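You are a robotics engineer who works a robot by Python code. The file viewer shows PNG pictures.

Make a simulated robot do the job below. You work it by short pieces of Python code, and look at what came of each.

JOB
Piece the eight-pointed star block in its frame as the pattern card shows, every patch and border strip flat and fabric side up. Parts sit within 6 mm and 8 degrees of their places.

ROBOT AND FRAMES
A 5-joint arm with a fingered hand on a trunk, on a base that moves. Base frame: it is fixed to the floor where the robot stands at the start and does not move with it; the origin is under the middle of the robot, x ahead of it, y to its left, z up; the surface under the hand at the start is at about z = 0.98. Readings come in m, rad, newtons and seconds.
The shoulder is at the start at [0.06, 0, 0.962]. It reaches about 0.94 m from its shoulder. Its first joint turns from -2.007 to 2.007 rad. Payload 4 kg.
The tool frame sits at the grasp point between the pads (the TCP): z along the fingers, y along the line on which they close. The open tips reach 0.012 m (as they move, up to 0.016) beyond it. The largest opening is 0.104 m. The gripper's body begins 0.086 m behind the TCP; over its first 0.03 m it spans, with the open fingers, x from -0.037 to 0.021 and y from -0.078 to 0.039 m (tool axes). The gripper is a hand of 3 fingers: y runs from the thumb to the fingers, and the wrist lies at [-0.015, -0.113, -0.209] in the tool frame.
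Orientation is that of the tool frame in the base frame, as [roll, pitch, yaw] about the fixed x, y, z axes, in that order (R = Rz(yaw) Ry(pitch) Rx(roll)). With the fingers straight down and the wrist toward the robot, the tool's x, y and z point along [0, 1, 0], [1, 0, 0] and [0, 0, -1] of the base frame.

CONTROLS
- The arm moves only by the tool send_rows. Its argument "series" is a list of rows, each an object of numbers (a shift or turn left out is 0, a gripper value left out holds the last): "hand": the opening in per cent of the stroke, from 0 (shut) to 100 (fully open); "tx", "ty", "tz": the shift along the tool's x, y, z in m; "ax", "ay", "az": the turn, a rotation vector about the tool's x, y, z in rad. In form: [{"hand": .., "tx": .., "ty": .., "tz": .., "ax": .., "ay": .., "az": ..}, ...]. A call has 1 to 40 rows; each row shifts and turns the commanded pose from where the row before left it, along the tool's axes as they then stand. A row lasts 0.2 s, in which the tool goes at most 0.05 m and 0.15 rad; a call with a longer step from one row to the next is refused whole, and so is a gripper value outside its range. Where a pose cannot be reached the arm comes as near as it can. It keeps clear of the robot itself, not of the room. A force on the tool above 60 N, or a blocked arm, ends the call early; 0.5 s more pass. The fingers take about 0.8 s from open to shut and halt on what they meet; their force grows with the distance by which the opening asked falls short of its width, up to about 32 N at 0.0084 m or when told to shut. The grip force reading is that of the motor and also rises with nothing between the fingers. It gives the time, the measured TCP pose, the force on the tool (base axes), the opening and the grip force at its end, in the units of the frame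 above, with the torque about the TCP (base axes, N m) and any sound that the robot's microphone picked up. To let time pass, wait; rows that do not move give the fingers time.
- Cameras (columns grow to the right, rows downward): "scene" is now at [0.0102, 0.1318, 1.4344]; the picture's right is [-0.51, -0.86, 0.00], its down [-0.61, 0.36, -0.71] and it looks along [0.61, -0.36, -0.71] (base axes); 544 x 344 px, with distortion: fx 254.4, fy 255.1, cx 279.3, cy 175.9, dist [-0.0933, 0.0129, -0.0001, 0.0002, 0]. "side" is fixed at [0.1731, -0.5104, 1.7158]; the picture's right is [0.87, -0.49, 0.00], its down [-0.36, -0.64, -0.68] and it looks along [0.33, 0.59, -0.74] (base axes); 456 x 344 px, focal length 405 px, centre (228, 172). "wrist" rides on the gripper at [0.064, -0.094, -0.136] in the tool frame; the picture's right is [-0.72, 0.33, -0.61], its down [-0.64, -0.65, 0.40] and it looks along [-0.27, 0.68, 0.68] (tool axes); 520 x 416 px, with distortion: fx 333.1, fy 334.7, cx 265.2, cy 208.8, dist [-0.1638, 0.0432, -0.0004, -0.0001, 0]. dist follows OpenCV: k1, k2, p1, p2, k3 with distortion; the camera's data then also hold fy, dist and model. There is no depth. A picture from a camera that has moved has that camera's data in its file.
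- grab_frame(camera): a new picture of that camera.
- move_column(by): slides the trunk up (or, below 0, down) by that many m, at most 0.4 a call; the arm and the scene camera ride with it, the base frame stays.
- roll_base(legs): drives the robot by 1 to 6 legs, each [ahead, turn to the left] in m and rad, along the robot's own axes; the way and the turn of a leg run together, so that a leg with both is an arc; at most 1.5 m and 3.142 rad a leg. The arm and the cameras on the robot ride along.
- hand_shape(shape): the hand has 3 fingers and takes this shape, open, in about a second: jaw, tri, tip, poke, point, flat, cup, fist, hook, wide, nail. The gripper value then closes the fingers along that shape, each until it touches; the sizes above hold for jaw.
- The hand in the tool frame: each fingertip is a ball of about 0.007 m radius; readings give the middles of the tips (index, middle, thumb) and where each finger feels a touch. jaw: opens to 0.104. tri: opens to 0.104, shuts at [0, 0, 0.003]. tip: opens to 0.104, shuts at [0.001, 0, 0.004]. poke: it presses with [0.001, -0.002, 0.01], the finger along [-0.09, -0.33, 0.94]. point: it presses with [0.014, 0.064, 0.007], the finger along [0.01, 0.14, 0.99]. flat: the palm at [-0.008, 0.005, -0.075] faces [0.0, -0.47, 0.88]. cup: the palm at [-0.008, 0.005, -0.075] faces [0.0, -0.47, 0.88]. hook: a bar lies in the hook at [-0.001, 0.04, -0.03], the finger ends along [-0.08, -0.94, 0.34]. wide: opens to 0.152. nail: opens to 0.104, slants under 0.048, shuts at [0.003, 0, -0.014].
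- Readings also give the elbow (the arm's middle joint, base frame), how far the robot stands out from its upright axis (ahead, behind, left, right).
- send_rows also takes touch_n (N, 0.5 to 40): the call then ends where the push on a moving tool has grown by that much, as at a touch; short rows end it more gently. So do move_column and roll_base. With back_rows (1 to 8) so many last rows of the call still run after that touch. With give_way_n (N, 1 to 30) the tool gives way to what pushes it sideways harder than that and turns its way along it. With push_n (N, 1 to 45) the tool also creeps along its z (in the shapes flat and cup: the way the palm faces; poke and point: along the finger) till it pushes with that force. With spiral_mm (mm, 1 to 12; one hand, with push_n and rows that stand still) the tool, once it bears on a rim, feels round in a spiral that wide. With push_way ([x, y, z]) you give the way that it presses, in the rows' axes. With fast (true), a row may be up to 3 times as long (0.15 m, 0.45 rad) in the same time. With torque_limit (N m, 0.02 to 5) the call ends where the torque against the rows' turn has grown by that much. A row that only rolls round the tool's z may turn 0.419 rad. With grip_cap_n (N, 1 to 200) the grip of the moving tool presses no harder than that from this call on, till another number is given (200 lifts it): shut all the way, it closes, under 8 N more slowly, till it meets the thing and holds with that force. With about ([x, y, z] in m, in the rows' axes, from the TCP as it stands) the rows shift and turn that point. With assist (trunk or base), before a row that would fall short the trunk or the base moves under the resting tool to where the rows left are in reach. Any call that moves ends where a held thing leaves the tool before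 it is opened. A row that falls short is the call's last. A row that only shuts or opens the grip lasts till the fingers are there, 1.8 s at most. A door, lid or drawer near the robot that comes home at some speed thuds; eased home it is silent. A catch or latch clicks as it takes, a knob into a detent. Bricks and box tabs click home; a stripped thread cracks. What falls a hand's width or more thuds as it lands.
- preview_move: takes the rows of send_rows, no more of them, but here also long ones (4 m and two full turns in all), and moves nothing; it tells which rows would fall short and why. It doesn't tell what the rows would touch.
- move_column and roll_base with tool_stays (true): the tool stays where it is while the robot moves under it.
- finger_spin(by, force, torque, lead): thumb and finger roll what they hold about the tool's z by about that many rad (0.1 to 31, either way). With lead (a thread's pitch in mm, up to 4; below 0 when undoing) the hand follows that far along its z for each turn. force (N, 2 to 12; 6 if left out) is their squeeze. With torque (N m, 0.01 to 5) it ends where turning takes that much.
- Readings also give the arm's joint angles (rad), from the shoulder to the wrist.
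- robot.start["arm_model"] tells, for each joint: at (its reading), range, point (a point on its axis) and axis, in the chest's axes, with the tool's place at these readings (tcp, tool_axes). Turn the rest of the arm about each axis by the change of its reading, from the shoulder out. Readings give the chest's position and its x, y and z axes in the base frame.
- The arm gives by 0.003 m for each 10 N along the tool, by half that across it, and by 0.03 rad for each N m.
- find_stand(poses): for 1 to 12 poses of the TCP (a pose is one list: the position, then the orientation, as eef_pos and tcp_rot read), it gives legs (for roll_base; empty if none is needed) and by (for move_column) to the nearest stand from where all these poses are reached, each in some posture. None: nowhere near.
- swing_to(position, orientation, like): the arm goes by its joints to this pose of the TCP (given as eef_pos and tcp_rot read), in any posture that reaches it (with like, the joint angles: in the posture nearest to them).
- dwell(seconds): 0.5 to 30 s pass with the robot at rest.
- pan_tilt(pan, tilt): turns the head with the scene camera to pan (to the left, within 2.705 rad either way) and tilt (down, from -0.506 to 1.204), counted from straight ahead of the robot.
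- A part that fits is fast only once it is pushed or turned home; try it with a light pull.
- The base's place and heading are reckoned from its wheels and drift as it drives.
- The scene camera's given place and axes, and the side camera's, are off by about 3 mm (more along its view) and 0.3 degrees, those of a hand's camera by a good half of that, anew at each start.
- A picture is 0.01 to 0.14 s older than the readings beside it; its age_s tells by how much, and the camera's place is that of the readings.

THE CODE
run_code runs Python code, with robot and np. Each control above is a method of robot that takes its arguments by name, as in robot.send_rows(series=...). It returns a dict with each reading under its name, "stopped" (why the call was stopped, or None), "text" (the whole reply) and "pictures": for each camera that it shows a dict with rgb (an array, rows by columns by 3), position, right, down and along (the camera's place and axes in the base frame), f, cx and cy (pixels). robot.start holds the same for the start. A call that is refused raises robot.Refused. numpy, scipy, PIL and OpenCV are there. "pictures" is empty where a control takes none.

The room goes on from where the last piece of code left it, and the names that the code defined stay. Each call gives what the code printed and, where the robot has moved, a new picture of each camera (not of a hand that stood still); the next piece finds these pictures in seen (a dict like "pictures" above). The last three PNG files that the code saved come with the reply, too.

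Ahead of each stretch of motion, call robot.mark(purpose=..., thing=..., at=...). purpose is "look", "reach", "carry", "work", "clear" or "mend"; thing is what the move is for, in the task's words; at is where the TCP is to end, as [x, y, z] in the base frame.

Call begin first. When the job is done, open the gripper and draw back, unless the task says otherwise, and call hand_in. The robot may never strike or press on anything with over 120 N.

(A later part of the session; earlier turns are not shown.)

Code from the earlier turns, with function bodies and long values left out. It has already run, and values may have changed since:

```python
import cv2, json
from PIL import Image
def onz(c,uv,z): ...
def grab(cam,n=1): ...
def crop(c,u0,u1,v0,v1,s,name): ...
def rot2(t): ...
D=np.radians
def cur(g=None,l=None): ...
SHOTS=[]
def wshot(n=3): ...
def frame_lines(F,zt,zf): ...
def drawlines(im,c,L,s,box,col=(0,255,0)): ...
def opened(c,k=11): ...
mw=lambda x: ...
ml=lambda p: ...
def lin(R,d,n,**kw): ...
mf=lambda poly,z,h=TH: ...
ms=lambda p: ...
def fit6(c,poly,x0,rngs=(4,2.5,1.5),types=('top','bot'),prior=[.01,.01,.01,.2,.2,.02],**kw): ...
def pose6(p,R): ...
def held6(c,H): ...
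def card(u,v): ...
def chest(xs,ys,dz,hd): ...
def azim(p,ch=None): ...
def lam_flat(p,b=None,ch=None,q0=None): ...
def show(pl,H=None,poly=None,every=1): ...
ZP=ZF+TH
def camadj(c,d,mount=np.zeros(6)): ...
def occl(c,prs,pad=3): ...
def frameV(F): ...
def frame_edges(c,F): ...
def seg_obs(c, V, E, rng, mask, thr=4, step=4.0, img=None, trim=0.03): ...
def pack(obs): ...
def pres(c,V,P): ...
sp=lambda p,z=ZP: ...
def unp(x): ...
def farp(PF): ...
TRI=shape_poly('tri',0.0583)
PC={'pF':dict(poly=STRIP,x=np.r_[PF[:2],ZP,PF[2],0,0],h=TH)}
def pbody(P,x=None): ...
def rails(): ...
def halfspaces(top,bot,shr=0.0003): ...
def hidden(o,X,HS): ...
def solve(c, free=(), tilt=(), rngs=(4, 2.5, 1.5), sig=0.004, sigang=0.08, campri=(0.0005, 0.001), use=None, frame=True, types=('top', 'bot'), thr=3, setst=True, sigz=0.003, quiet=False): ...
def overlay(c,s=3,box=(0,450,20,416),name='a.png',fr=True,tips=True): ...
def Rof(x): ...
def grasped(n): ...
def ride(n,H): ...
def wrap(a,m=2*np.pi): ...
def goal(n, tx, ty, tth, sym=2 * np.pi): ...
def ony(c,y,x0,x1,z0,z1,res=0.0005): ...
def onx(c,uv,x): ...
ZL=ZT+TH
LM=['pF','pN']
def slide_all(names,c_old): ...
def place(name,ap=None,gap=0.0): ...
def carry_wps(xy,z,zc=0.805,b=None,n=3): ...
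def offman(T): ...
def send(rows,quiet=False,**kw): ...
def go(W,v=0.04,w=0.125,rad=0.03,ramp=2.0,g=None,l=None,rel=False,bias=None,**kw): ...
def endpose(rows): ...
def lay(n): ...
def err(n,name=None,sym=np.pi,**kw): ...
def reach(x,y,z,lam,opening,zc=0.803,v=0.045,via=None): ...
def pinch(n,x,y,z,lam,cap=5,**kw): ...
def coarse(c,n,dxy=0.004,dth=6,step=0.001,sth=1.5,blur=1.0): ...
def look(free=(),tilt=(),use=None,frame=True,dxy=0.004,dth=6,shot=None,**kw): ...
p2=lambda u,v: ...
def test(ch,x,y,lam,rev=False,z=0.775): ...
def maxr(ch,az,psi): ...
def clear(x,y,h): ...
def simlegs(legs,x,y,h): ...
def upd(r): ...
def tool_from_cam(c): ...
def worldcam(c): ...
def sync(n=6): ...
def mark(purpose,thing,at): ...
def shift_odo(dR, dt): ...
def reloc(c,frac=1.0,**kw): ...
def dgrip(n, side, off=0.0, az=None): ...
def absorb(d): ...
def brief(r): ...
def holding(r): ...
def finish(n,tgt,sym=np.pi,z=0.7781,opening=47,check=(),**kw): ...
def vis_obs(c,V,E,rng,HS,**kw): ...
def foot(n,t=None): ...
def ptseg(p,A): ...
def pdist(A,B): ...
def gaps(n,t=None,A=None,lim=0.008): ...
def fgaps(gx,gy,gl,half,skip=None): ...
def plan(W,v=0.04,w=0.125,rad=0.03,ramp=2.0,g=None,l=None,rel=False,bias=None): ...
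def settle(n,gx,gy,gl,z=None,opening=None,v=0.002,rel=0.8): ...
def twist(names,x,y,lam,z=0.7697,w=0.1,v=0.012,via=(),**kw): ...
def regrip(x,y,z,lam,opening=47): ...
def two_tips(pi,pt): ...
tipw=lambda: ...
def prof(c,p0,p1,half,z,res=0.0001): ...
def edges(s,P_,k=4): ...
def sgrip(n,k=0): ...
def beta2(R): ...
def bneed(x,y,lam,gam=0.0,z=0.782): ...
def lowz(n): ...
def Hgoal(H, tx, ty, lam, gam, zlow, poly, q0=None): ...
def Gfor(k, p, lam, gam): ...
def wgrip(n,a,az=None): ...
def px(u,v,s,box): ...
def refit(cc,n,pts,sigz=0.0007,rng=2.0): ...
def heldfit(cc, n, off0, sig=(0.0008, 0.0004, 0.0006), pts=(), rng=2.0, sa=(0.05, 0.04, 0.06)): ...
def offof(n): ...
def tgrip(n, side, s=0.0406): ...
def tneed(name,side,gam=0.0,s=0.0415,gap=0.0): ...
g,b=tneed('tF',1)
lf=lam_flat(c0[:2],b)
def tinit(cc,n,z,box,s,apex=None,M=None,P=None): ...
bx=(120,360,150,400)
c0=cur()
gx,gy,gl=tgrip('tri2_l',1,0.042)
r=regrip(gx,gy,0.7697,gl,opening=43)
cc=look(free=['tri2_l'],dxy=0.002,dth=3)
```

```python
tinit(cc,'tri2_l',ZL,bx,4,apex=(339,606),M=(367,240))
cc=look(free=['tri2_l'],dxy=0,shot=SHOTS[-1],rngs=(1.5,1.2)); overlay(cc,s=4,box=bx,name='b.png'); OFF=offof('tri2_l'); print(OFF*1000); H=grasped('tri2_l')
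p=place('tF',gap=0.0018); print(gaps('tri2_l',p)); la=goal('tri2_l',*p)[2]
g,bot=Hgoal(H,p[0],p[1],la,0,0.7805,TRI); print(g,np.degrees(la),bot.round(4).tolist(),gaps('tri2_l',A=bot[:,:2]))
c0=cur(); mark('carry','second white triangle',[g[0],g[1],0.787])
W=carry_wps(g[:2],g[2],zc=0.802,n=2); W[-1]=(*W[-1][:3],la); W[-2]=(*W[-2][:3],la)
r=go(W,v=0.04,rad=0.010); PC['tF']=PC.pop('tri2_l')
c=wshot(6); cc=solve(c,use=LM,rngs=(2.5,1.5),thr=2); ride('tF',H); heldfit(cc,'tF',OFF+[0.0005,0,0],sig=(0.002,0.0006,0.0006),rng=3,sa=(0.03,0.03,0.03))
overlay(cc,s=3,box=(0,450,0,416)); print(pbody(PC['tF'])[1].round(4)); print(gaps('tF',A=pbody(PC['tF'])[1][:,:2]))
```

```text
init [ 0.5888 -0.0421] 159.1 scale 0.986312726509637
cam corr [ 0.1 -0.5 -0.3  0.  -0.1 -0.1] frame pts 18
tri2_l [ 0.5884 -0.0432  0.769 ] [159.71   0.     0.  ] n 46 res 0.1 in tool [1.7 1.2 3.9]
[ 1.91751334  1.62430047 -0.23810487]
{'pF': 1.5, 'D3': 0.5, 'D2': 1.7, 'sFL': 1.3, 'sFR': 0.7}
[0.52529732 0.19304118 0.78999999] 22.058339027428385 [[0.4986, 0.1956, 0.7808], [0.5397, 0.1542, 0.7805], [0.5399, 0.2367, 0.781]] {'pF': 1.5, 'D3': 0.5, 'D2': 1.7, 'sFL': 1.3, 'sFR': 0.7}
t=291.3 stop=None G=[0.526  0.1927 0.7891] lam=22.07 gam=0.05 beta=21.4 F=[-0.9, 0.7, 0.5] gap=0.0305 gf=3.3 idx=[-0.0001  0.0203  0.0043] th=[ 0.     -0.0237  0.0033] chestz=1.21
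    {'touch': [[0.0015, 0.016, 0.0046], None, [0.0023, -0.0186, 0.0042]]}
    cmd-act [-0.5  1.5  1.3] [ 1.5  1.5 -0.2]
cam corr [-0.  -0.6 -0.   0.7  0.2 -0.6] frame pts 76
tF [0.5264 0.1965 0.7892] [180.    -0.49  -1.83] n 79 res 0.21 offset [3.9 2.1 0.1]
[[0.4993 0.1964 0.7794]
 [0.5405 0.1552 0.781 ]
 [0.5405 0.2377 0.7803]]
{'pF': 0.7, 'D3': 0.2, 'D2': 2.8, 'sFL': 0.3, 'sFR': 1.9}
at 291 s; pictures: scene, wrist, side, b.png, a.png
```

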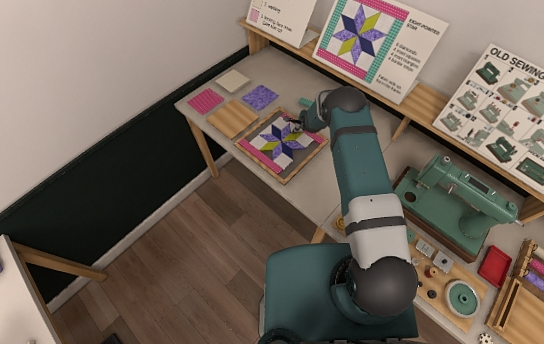

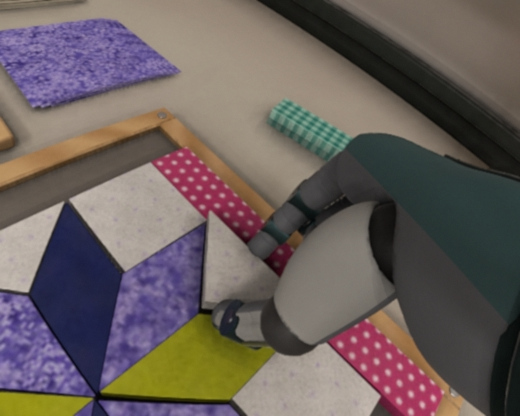

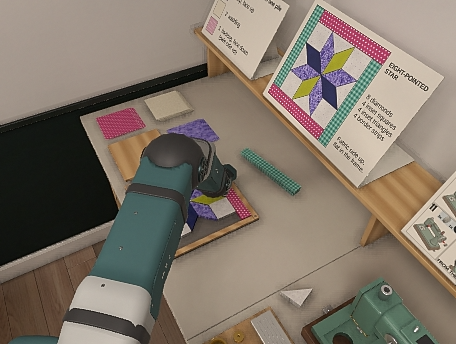

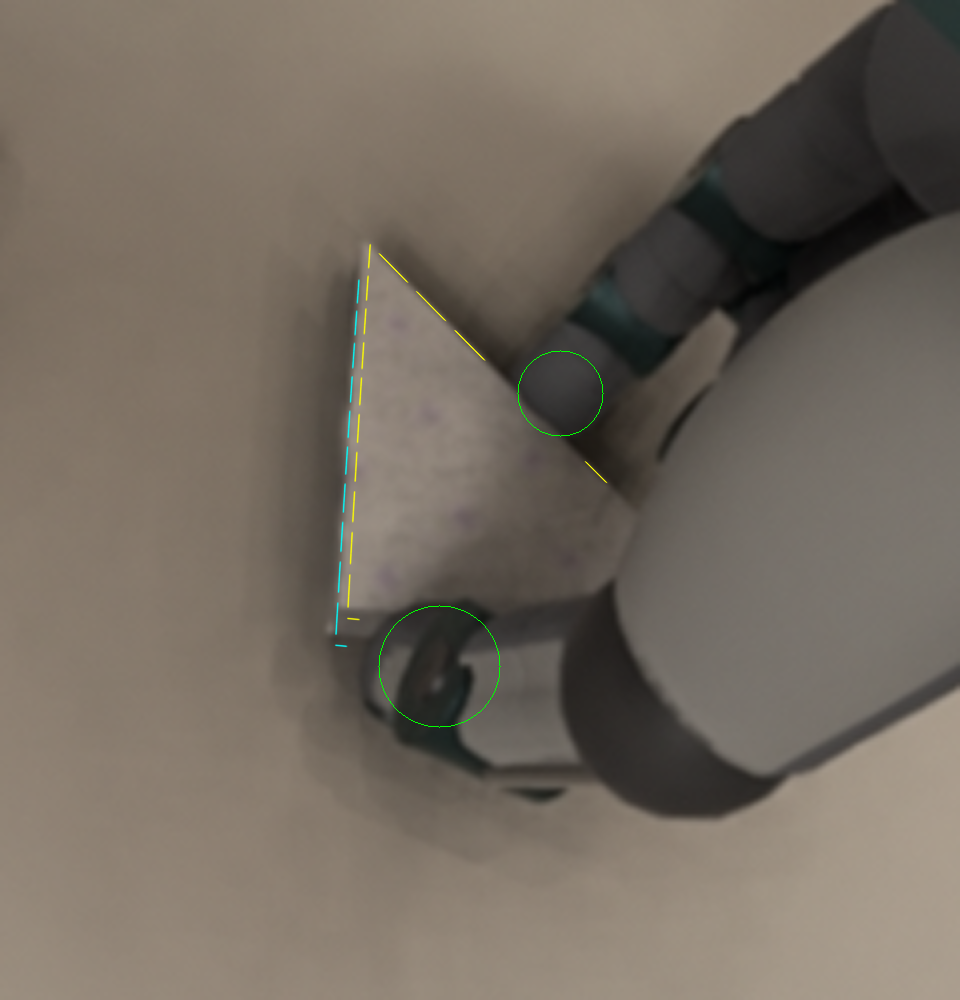

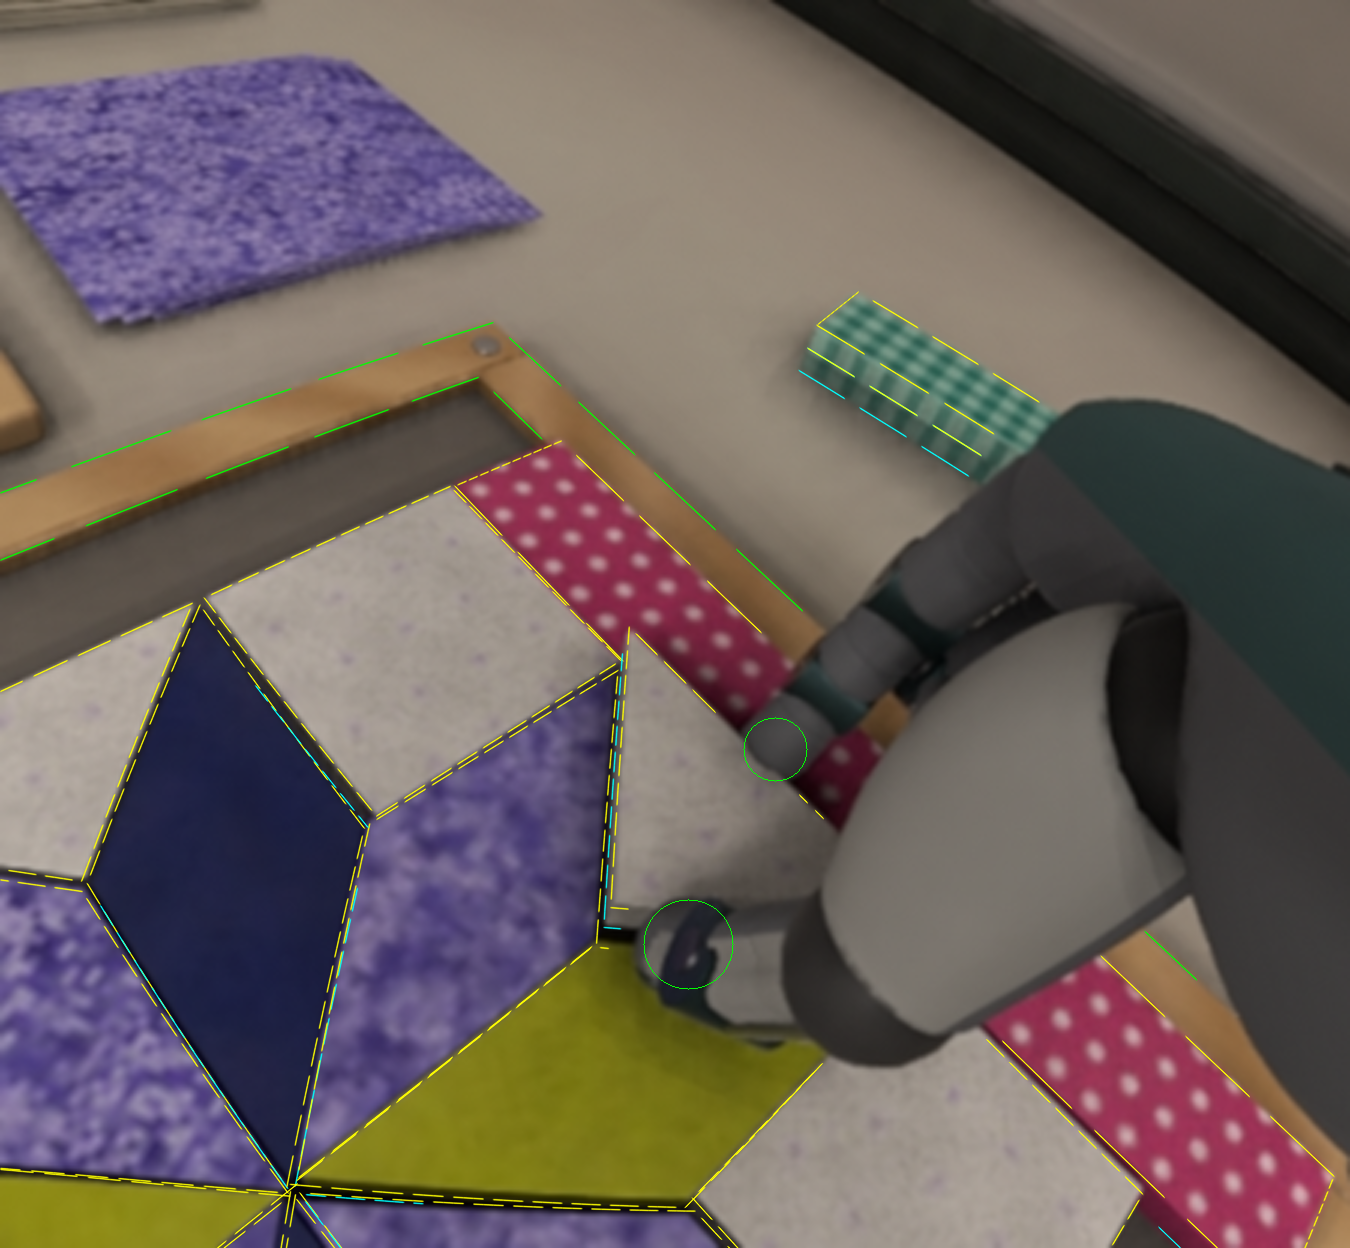

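```python
from scipy.optimize import minimize
def bestpose(n,t0,who=None):
    def f(d):
        gp=gaps(n,(t0[0]+d[0]*1e-3,t0[1]+d[1]*1e-3,t0[2]+D(d[2])),lim=0.01); A=foot(n,(t0[0]+d[0]*1e-3,t0[1]+d[1]*1e-3,t0[2]+D(d[2])))
        v=np.array([pdist(A,foot(m_))*1000 for m_ in LM if m_!=n and m_ in gp]); return np.log(np.exp(-v/0.25).sum())*0.25
    s=minimize(f,[0,0,0],method='Nelder-Mead',options=dict(initial_simplex=[[0,0,0],[1,0,0],[0,1,0],[0,0,1]],xatol=0.02,fatol=0.005)); d=s.x
    return (t0[0]+d[0]*1e-3,t0[1]+d[1]*1e-3,t0[2]+D(d[2]))
PC['D2']['x'][[0,1,3]]=[0.4878,0.1749,D(-22.8)]
t=bestpose('tF',place('tF',gap=0.0018)); print(np.round(t[:2],4),np.degrees(t[2]),gaps('tF',t))
bot=pbody(PC['tF'])[1]; d=np.array(t[:2])-bot[:,:2].mean(0)+[0.0001,-0.0003]; dl=wrap(t[2]-PC['tF']['x'][3]); print(d*1000,np.degrees(dl))
H=grasped('tF'); OFF=offof('tF'); c0=cur()
r=go([(c0[0]+d[0],c0[1]+d[1],0.7877,c0[3]+dl)],v=0.0012,w=0.02,ramp=1,rel=1.0)
c=wshot(6); cc=solve(c,use=LM,rngs=(2.5,1.5),thr=2); ride('tF',H); heldfit(cc,'tF',OFF,sig=(0.001,0.0005,0.0005),rng=2,sa=(0.02,0.02,0.02))
overlay(cc,s=6,box=(170,330,190,350)); print(pbody(PC['tF'])[1].round(4)); print(gaps('tF',A=pbody(PC['tF'])[1][:,:2]),tipw().round(4))
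```

```text
[0.5267 0.1954] 179.849745648184 {'pF': 0.9, 'D3': 1.0, 'D2': 1.9, 'sFL': 1.4, 'sFR': 1.0}
[ 0.01871353 -1.36435185] -0.15422237198542968
t=292.0 stop=None G=[0.5259 0.192  0.788 ] lam=21.94 gam=0.09 beta=21.4 F=[0.0, 0.3, -0.3] gap=0.0305 gf=2.4 idx=[-0.0001  0.0203  0.0043] th=[ 0.     -0.0237  0.0033] chestz=1.21
    {'touch': [[0.0009, 0.0158, 0.0055], None, [0.0018, -0.0189, 0.0044]]}
    cmd-act [-0.4  0.9  1. ] [ 2.1  3.6 -0.7]
cam corr [ 0.5 -0.7 -0.   0.4 -0.  -0.3] frame pts 75
tF [0.5268 0.196  0.7882] [180.07  -0.81  -2.58] n 79 res 0.27 offset [4.3 2.2 0.2]
[[0.4998 0.1959 0.778 ]
 [0.541  0.1547 0.7804]
 [0.5409 0.2372 0.7792]]
{'pF': 0.2, 'D3': 0.9, 'D2': 2.6, 'sFL': 0.8, 'sFR': 1.9} [[0.5454 0.1994 0.7867]
 [0.5345 0.1637 0.8372]
 [0.5047 0.1827 0.7876]]
at 292 s; pictures: scene, wrist, side, a.png
```

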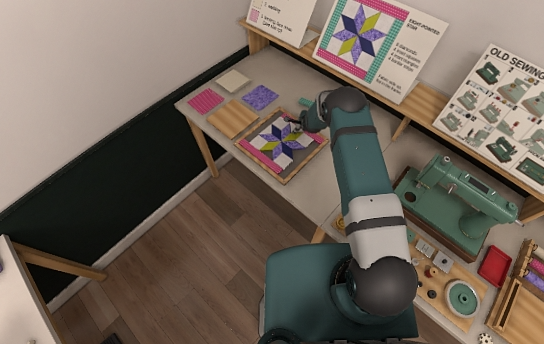

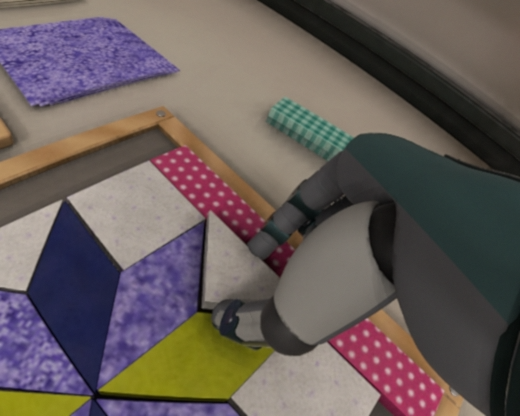

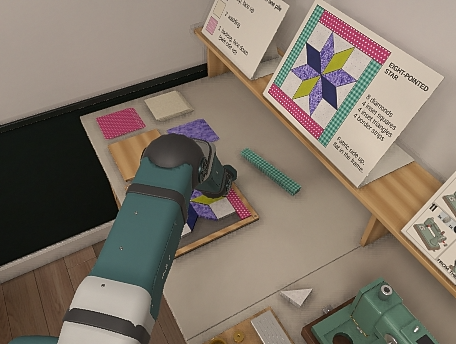

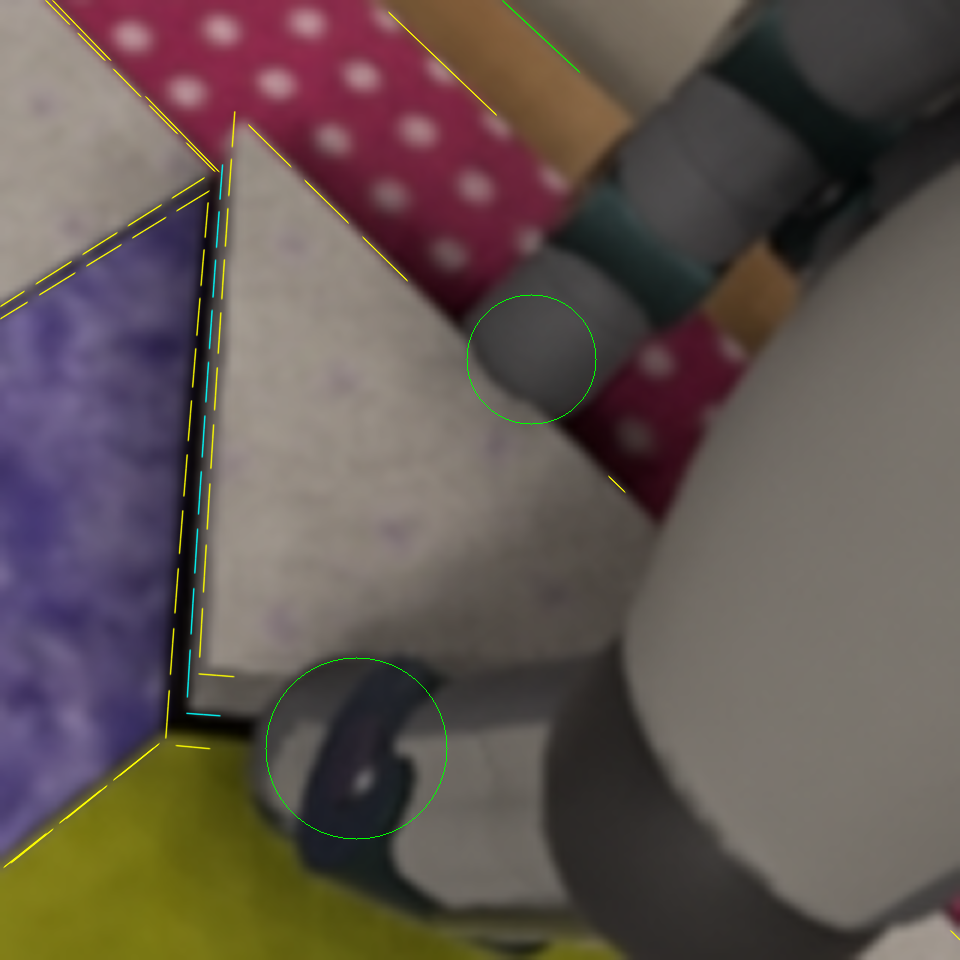

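```python
PC['D2']['x'][[0,1,3]]=[0.4882,0.1754,D(-22.7)]
H=grasped('tF'); OFF=offof('tF'); c0=cur()
r=go([(c0[0]-0.0007,c0[1]-0.0002,c0[2]-0.0003,c0[3])],v=0.0012,w=0.02,ramp=1,rel=1.0)
c=wshot(6); cc=solve(c,use=LM,rngs=(2.5,1.5),thr=2); ride('tF',H); heldfit(cc,'tF',OFF,sig=(0.001,0.0005,0.0005),rng=2,sa=(0.02,0.02,0.02))
overlay(cc,s=6,box=(170,330,190,350)); print(pbody(PC['tF'])[1].round(4)); print(gaps('tF',A=pbody(PC['tF'])[1][:,:2]),tipw().round(4))
```

```text
t=293.0 stop=None G=[0.525  0.1914 0.7879] lam=22.03 gam=0.04 beta=21.5 F=[-0.2, 0.5, 0.5] gap=0.0305 gf=3.0 idx=[-0.0001  0.0203  0.0043] th=[ 0.     -0.0237  0.0033] chestz=1.21
    {'touch': [[0.0024, 0.0162, 0.0056], None, [0.0012, -0.0183, 0.0042]]}
    cmd-act [-0.1  1.3  0.8] [ 2.3  4.5 -2.2]
cam corr [ 0.6 -0.2 -0.3  0.6 -0.2 -0.8] frame pts 75
tF [0.526  0.1958 0.7878] [-180.12   -1.01   -2.72] n 79 res 0.19 offset [4.1 2.1 0.2]
[[0.499  0.1957 0.7775]
 [0.5401 0.1544 0.7802]
 [0.5403 0.2369 0.7787]]
{'pF': 1.1, 'D3': 0.6, 'D2': 1.3, 'sFL': 1.1, 'sFR': 1.0} [[0.5446 0.1993 0.7864]
 [0.5337 0.1636 0.8368]
 [0.5039 0.1826 0.7873]]
at 293 s; pictures: scene, wrist, side, a.png
```

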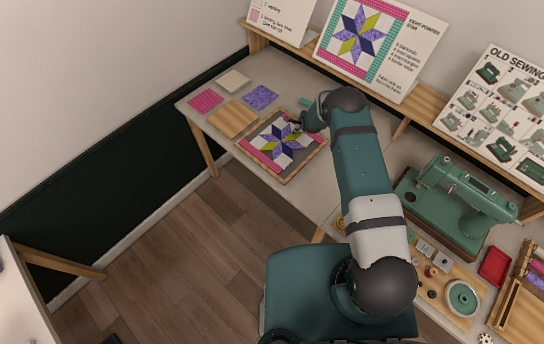

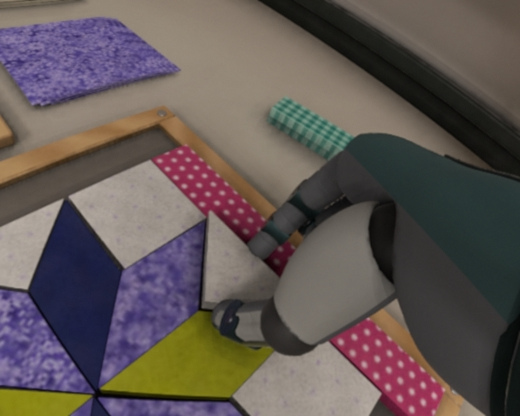

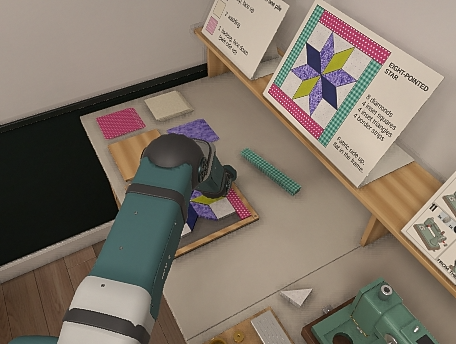

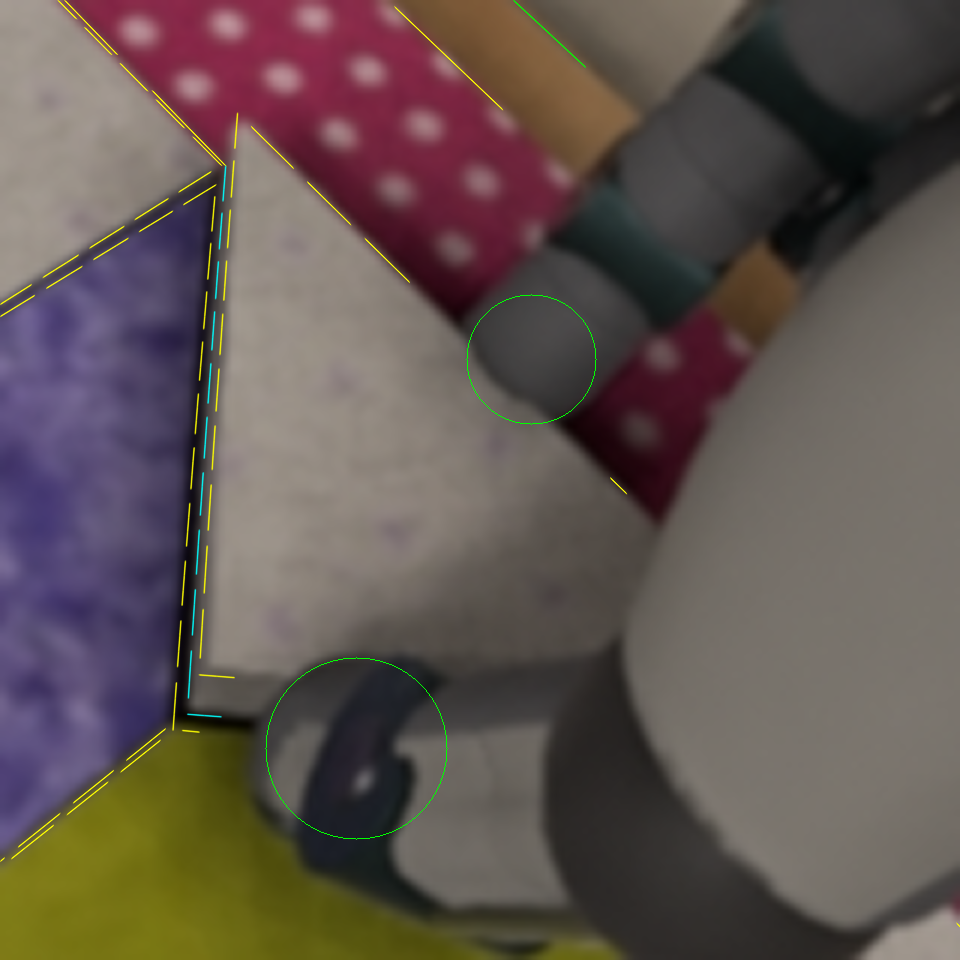

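```python
c0=cur(); rows=plan([(c0[0]+0.0001,c0[1]-0.0004,c0[2]+0.0001,c0[3])],v=0.0012,w=0.02,ramp=1,rel=1.0)['rows']
r=send(rows+[{},{},{'hand':38}])
lay('tF')
cc=look(free=['tF'],dxy=0); overlay(cc,s=6,box=(170,330,190,350)); print(gaps('tF')); crop(cc,170,330,190,350,6,'b.png')
```

```text
t=294.9 stop=None G=[0.5253 0.1911 0.7879] lam=21.99 gam=0.03 beta=21.5 F=[0.6, 0.0, -0.4] gap=0.0383 gf=0.0 idx=[-0.0002  0.0266  0.004 ] th=[ 0.0002 -0.0273  0.0035] chestz=1.21
    {'mean force': [-0.24, 0.08, -0.01]}
    cmd-act [-0.4  1.2  0.9] [ 1.2  5.2 -1.6]
cam corr [ 0.3  0.  -0.3  0.8 -0.1 -0.3] frame pts 73
tF [0.5265 0.1966 0.777 ] [-179.59    0.      0.  ] n 31 res 0.03 in tool [ 0.5  2.4 14.6]
{'pF': 0.7, 'D3': -0.3, 'D2': 1.8, 'sFL': 0.0, 'sFR': 2.1}
at 295 s; pictures: scene, wrist, side, a.png, b.png
```

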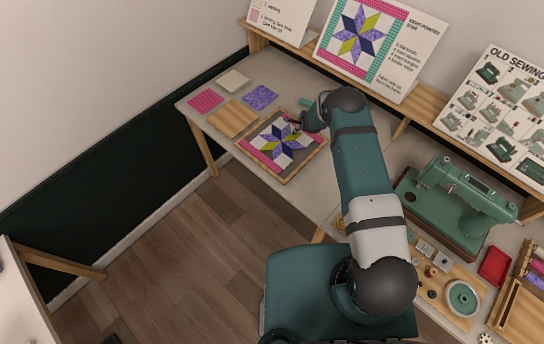

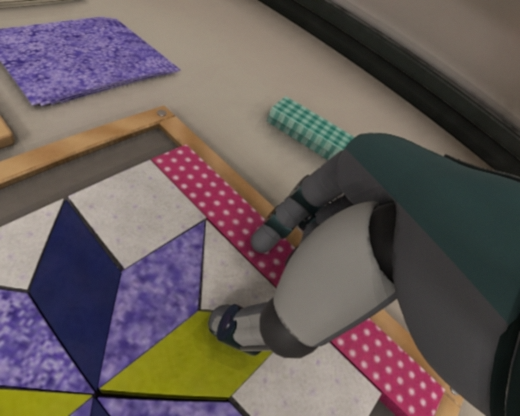

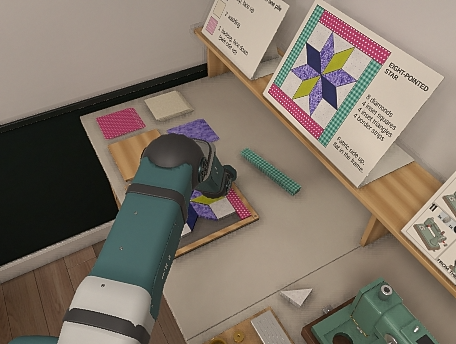

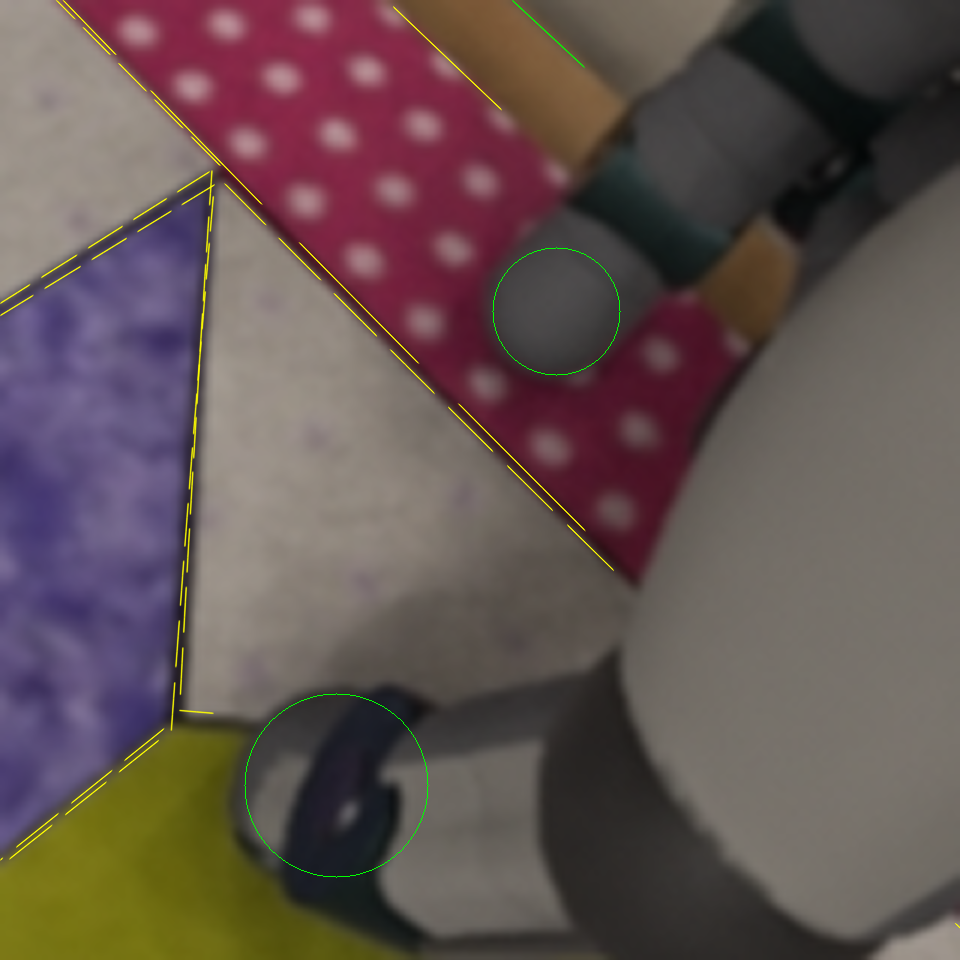

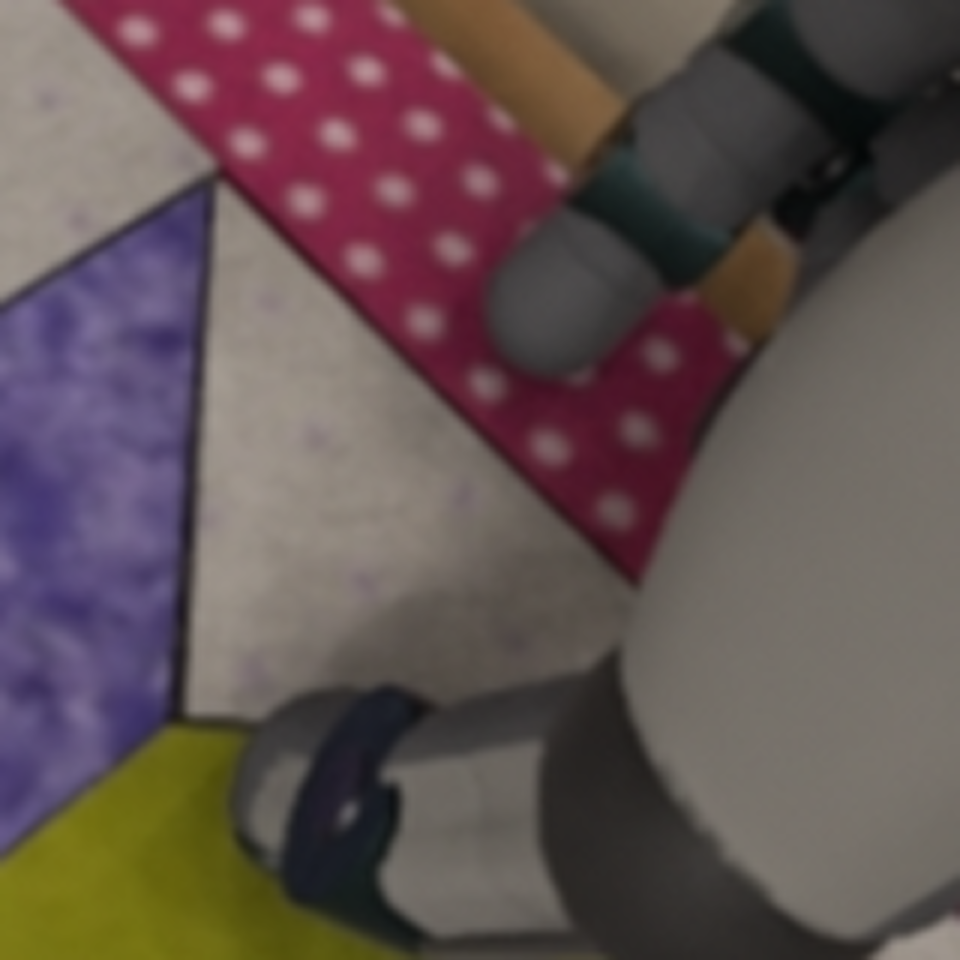

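```python
PC['tF']['x'][[0,1,3]]=[0.5262,0.1960,D(180.2)]; LM.append('tF')
for s_ in('_t','_l'): PC['tri1'+s_]['x'][:2]=[0.5452,-0.2035]
gx,gy,gl=tgrip('tri1_t',-1,0.0435); c0=cur(); print(gx,gy,np.degrees(gl))
mark('reach','last white triangles',[gx,gy,0.771]); v1=(0.54,-0.06)
W=[(c0[0],c0[1],0.806,c0[3]),(*v1,0.806,azim(v1)+D(18),50),(gx,gy,0.804,gl),(gx,gy,0.792,gl)]
r=go(W,v=0.045,rad=0.015)
cc=look(free=['tri1_t'],dxy=0.005,dth=6,frame=False,use=[]); overlay(cc,s=3,box=(0,450,0,416))
```

```text
0.5431035215588782 -0.20576214722007755 44.21023891335614
t=297.9 stop=None G=[ 0.5414 -0.2044  0.7923] lam=44.40 gam=-0.09 beta=-21.8 F=[0.1, 0.0, -0.1] gap=0.0505 gf=0.1 idx=[0.0003 0.0334 0.0045] th=[ 0.     -0.0338  0.0028] chestz=1.21
    cmd-act [ 1.9 -0.2  0.1] [ 0.6 -1.7 -3.2]
coarse tri1_t [-1.  0.] 0.0 2.84
cam corr [ 0.   0.  -0.5 -0.   0.2  0. ] frame pts 0
tri1_t [ 0.5434 -0.2039  0.778 ] [-113.52    0.      0.  ] n 76 res 0.09 in tool [ 4.1  1.4 16.2]
at 298 s; pictures: scene, wrist, side, a.png
```

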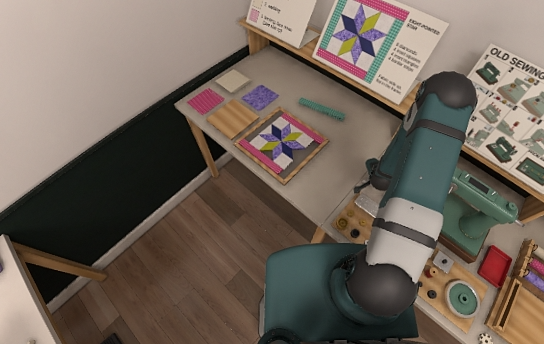

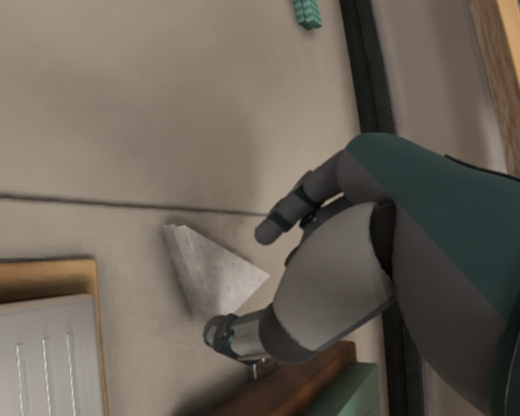

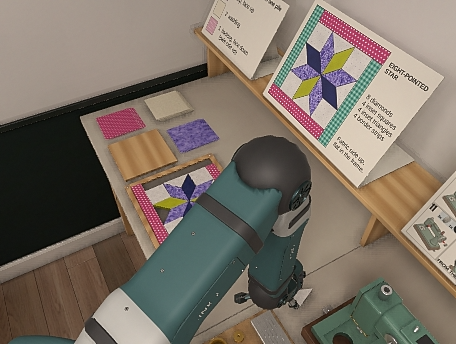

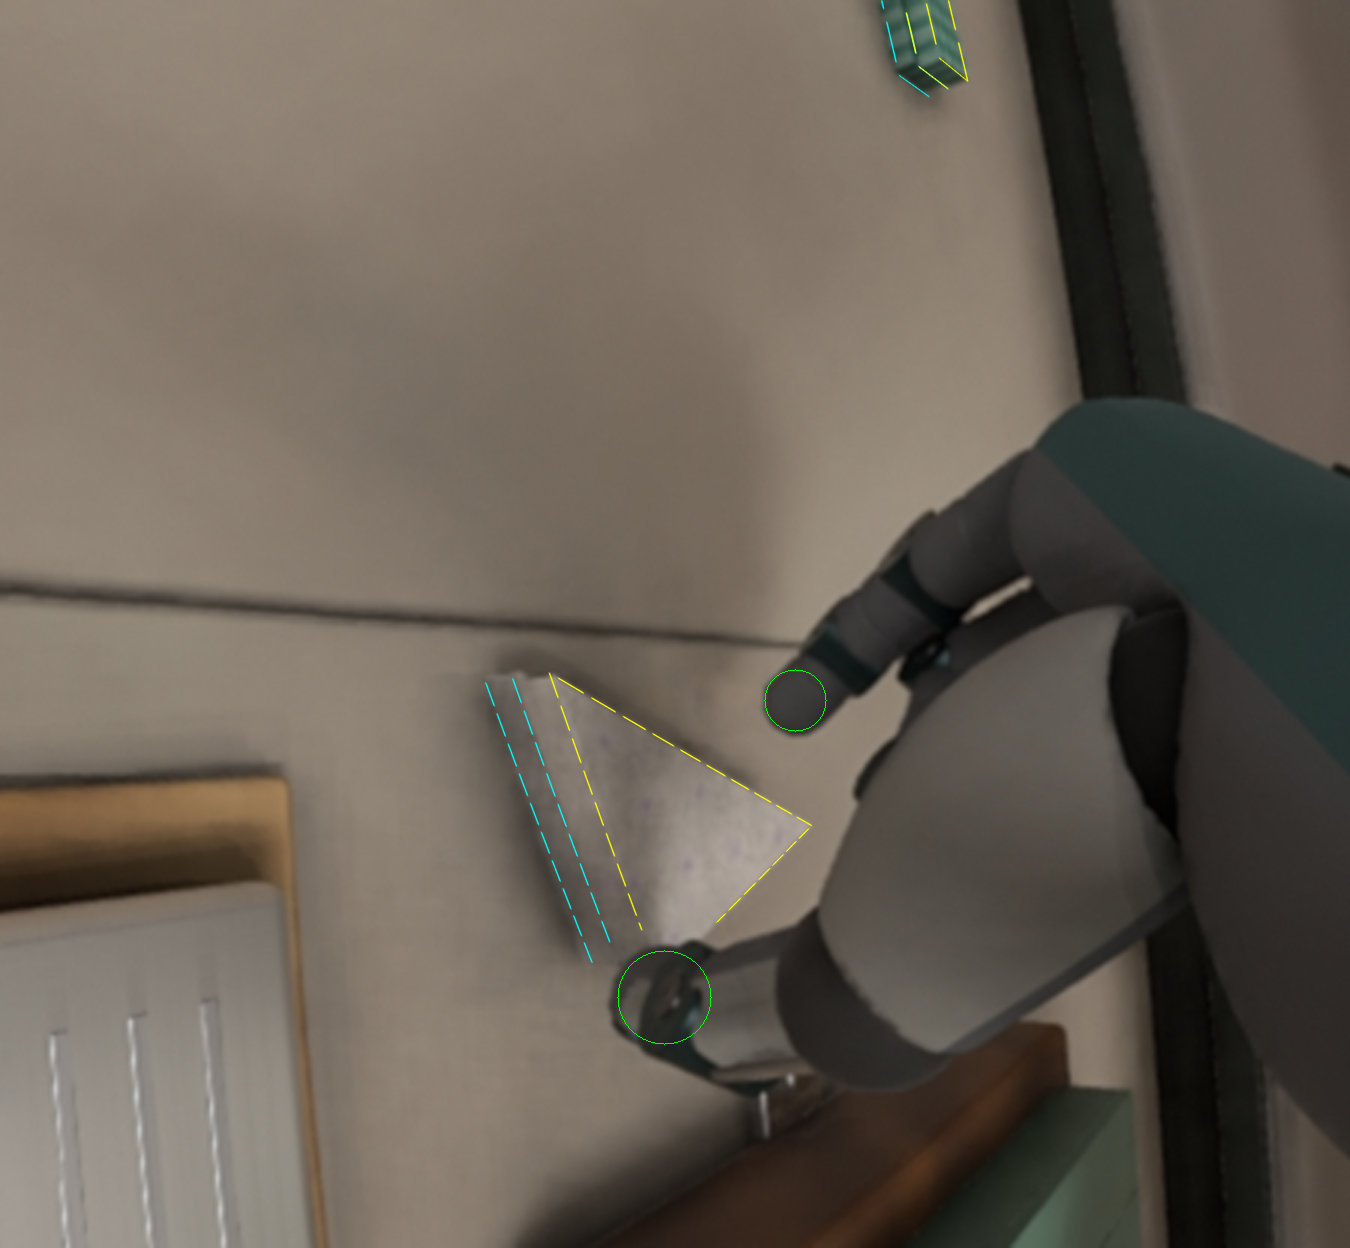

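```python
print(PC.keys())
print(cur())
```

```text
dict_keys(['pF', 'pN', 'tri1_t', 'tri1_l', 'teal_t', 'teal_l', 'D4', 'D8', 'D3', 'D7', 'D2', 'D6', 'sNR', 'sFL', 'D1', 'D5', 'sFR', 'sNL', 'tL', 'tF'])
[ 0.54141237 -0.20436977  0.79179561  0.77486072 -0.00176629]
at 298 s; pictures: none, as the robot has not moved
```

```python
for n in PC: print(n, PC[n]['x'][:3].round(4), np.degrees(PC[n]['x'][3:]).round(1), PC[n].get('types'))
PC['tri1_l']['x'][:2]=PC['tri1_t']['x'][:2]; PC['tri1_l']['x'][3]=PC['tri1_t']['x'][3]
g=tgrip('tri1_t',-1,0.0435); print('grip',g[0],g[1],np.degrees(g[2]),'az',np.degrees(azim(g[:2])))
for nm in('tN','tR'):
    print(nm,np.round(place(nm)[:2],4),np.degrees(place(nm)[2]))
    for side in(-1,1):
        for gam in(0,10,-10):
            try:
                gg,b=tneed(nm,side,D(gam)); print('   ',side,gam,np.round(gg[:2],4),np.degrees(gg[2]).round(1),'psi',np.degrees(gg[2]-azim(gg[:2])).round(1),'beta',round(b,1))
            except AssertionError as e: print('   ',side,gam,'unreach')
c=wshot(); overlay(c,2,(0,520,0,416))
s_=grab('scene',2); Image.fromarray(cv2.resize(s_['rgb'],None,fx=2,fy=2,interpolation=cv2.INTER_CUBIC)).save('b.png')
s2=grab('side',2); Image.fromarray(cv2.resize(s2['rgb'],None,fx=2.5,fy=2.5,interpolation=cv2.INTER_CUBIC)).save('c.png')
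```

```text
pF [0.5568 0.179  0.777 ] [-90.2   0.    0. ] None
pN [0.3202 0.2132 0.777 ] [-90.2   0.    0. ] ('top',)
tri1_t [ 0.5434 -0.2039  0.778 ] [-113.5    0.     0. ] ('top', 'inner')
tri1_l [ 0.5452 -0.2035  0.769 ] [-113.3    0.     0. ] None
teal_t [0.718 0.189 0.778] [-77.   0.   0.] None
teal_l [0.718 0.189 0.769] [-77.   0.   0.] None
D4 [0.4588 0.2457 0.777 ] [66.5  0.   0. ] None
D8 [0.4173 0.1453 0.777 ] [68.2  0.   0. ] None
D3 [0.4889 0.2162 0.777 ] [22.  0.  0.] None
D7 [0.3889 0.1747 0.777 ] [22.8  0.   0. ] None
D2 [0.4882 0.1754 0.777 ] [-22.7   0.    0. ] None
D6 [0.3872 0.216  0.777 ] [-23.   0.   0.] None
sNR [0.3668 0.1243 0.777 ] [90.5  0.   0. ] ('top', 'bot')
sFL [0.5114 0.2671 0.777 ] [90.5  0.   0. ] ('top', 'bot')
D1 [0.4588 0.1445 0.777 ] [-67.6   0.    0. ] None
D5 [0.4164 0.2453 0.777 ] [-67.6   0.    0. ] None
sFR [0.5094 0.1248 0.777 ] [-0.9  0.   0. ] ('top', 'bot')
sNL [0.3665 0.2649 0.777 ] [0.9 0.  0. ] ('top', 'bot')
tL [0.438  0.2829 0.777 ] [-90.5   0.    0. ] ('top', 'bot')
tF [0.5262 0.196  0.777 ] [180.2   0.    0. ] ('top', 'bot')
grip 0.5413154454918432 -0.2061388354932289 43.975778812585276 az 16.97593637004589
tN [0.3519 0.1959] 359.86297999219414
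    -1 0 unreach
    -1 10 unreach
    -1 -10 unreach
    1 0 [0.3541 0.1988] 22.4 psi -41.4 beta 35.7
    1 10 [0.3541 0.1988] 22.4 psi -41.4 beta 42.4
    1 -10 [0.3541 0.1988] 22.4 psi -41.4 beta 27.1
tR [0.4379 0.1095] 89.86297999219414
    -1 0 [0.4408 0.1117] 67.4 psi 15.2 beta -12.0
    -1 10 [0.4408 0.1117] 67.4 psi 15.2 beta -14.5
    -1 -10 [0.4408 0.1117] 67.4 psi 15.2 beta -9.0
    1 0 unreach
    1 10 unreach
    1 -10 unreach
at 298 s; pictures: a.png, b.png, c.png
```

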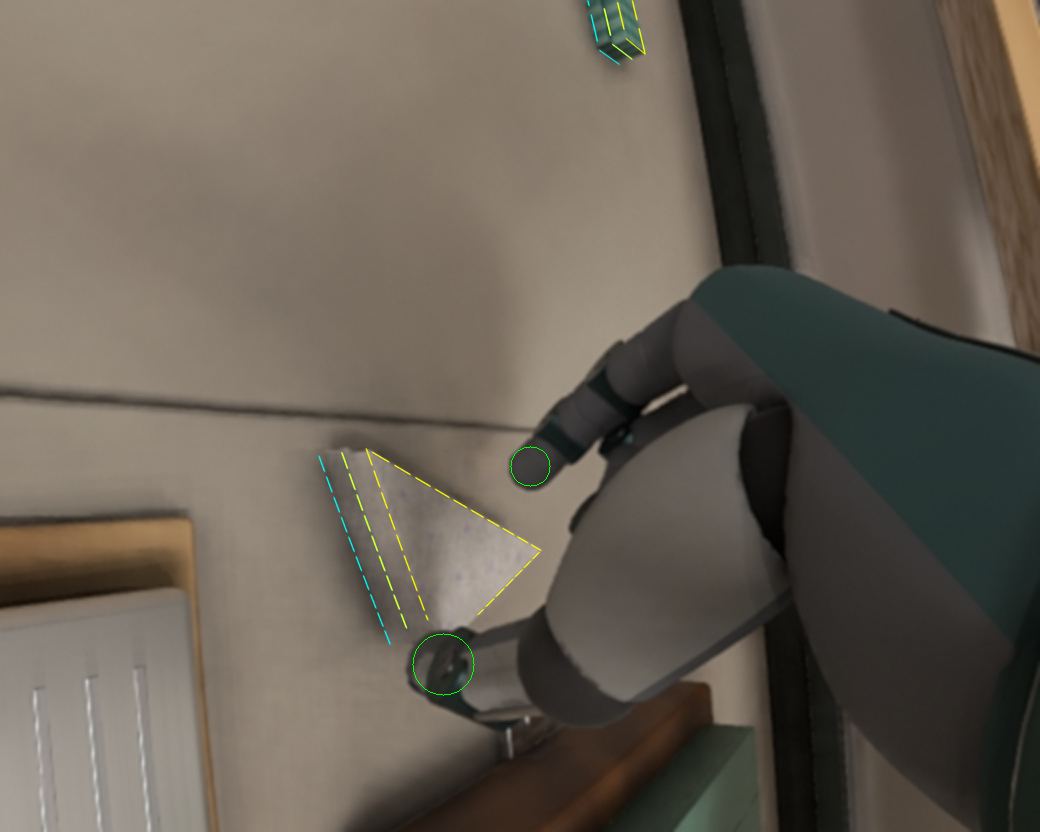

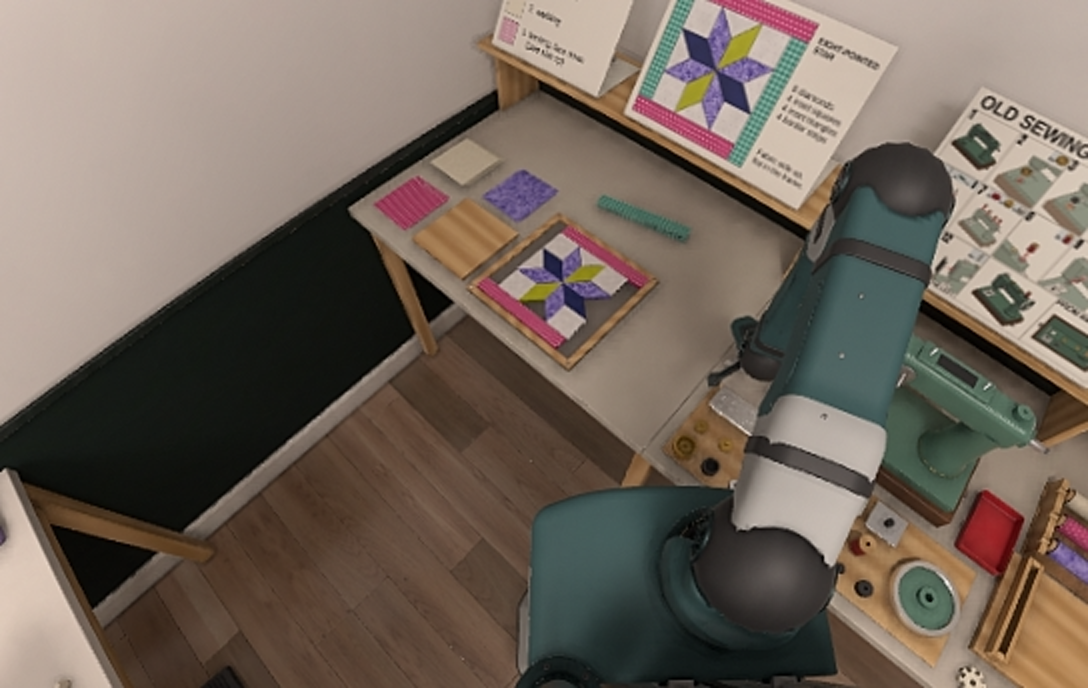

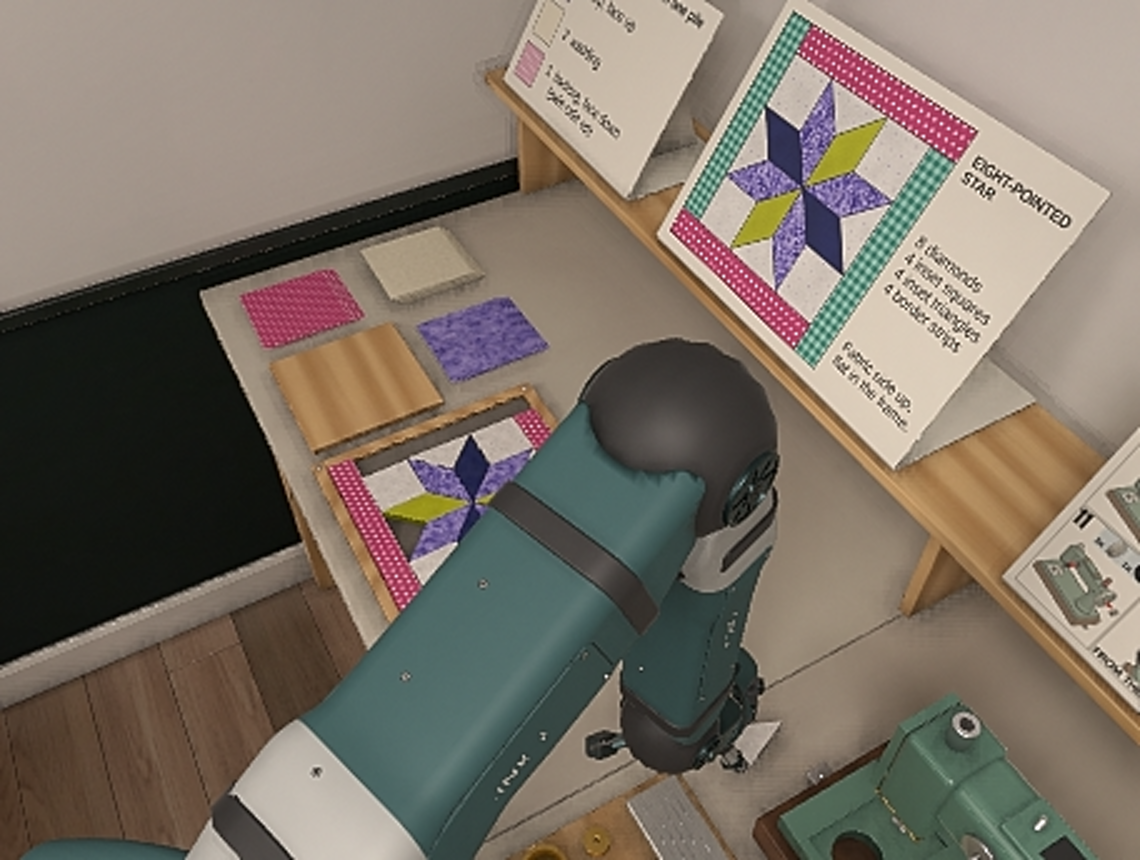

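```python
g=tgrip('tri1_t',-1,0.0435)
mark('reach','last two white triangles',[g[0],g[1],0.7696])
r=pinch('tri1_t',g[0],g[1],0.7696,g[2],cap=5)
print(holding(r), cur().round(4), tipw().round(4))
c=wshot(); overlay(c,3,(100,400,150,400))
```

```text
t=300.3 stop=None G=[ 0.5426 -0.2076  0.7707] lam=43.85 gam=-0.06 beta=-21.7 F=[-0.7, 0.6, 0.0] gap=0.0346 gf=3.1 idx=[0.0004 0.0231 0.0037] th=[-0.0007 -0.0259  0.0031] chestz=1.21
    {'touch': [[-0.0022, 0.0179, 0.0042], None, [-0.001, -0.0208, 0.0041]]}
    cmd-act [-0.2  1.9 -0.6] [ 2.5 -0.3  0.5]
True [ 0.5426 -0.2076  0.7707  0.7654 -0.001 ] [[ 0.5594 -0.1912  0.7699]
 [ 0.5316 -0.2016  0.824 ]
 [ 0.5247 -0.2258  0.7709]]
at 300 s; pictures: scene, wrist, side, a.png
```

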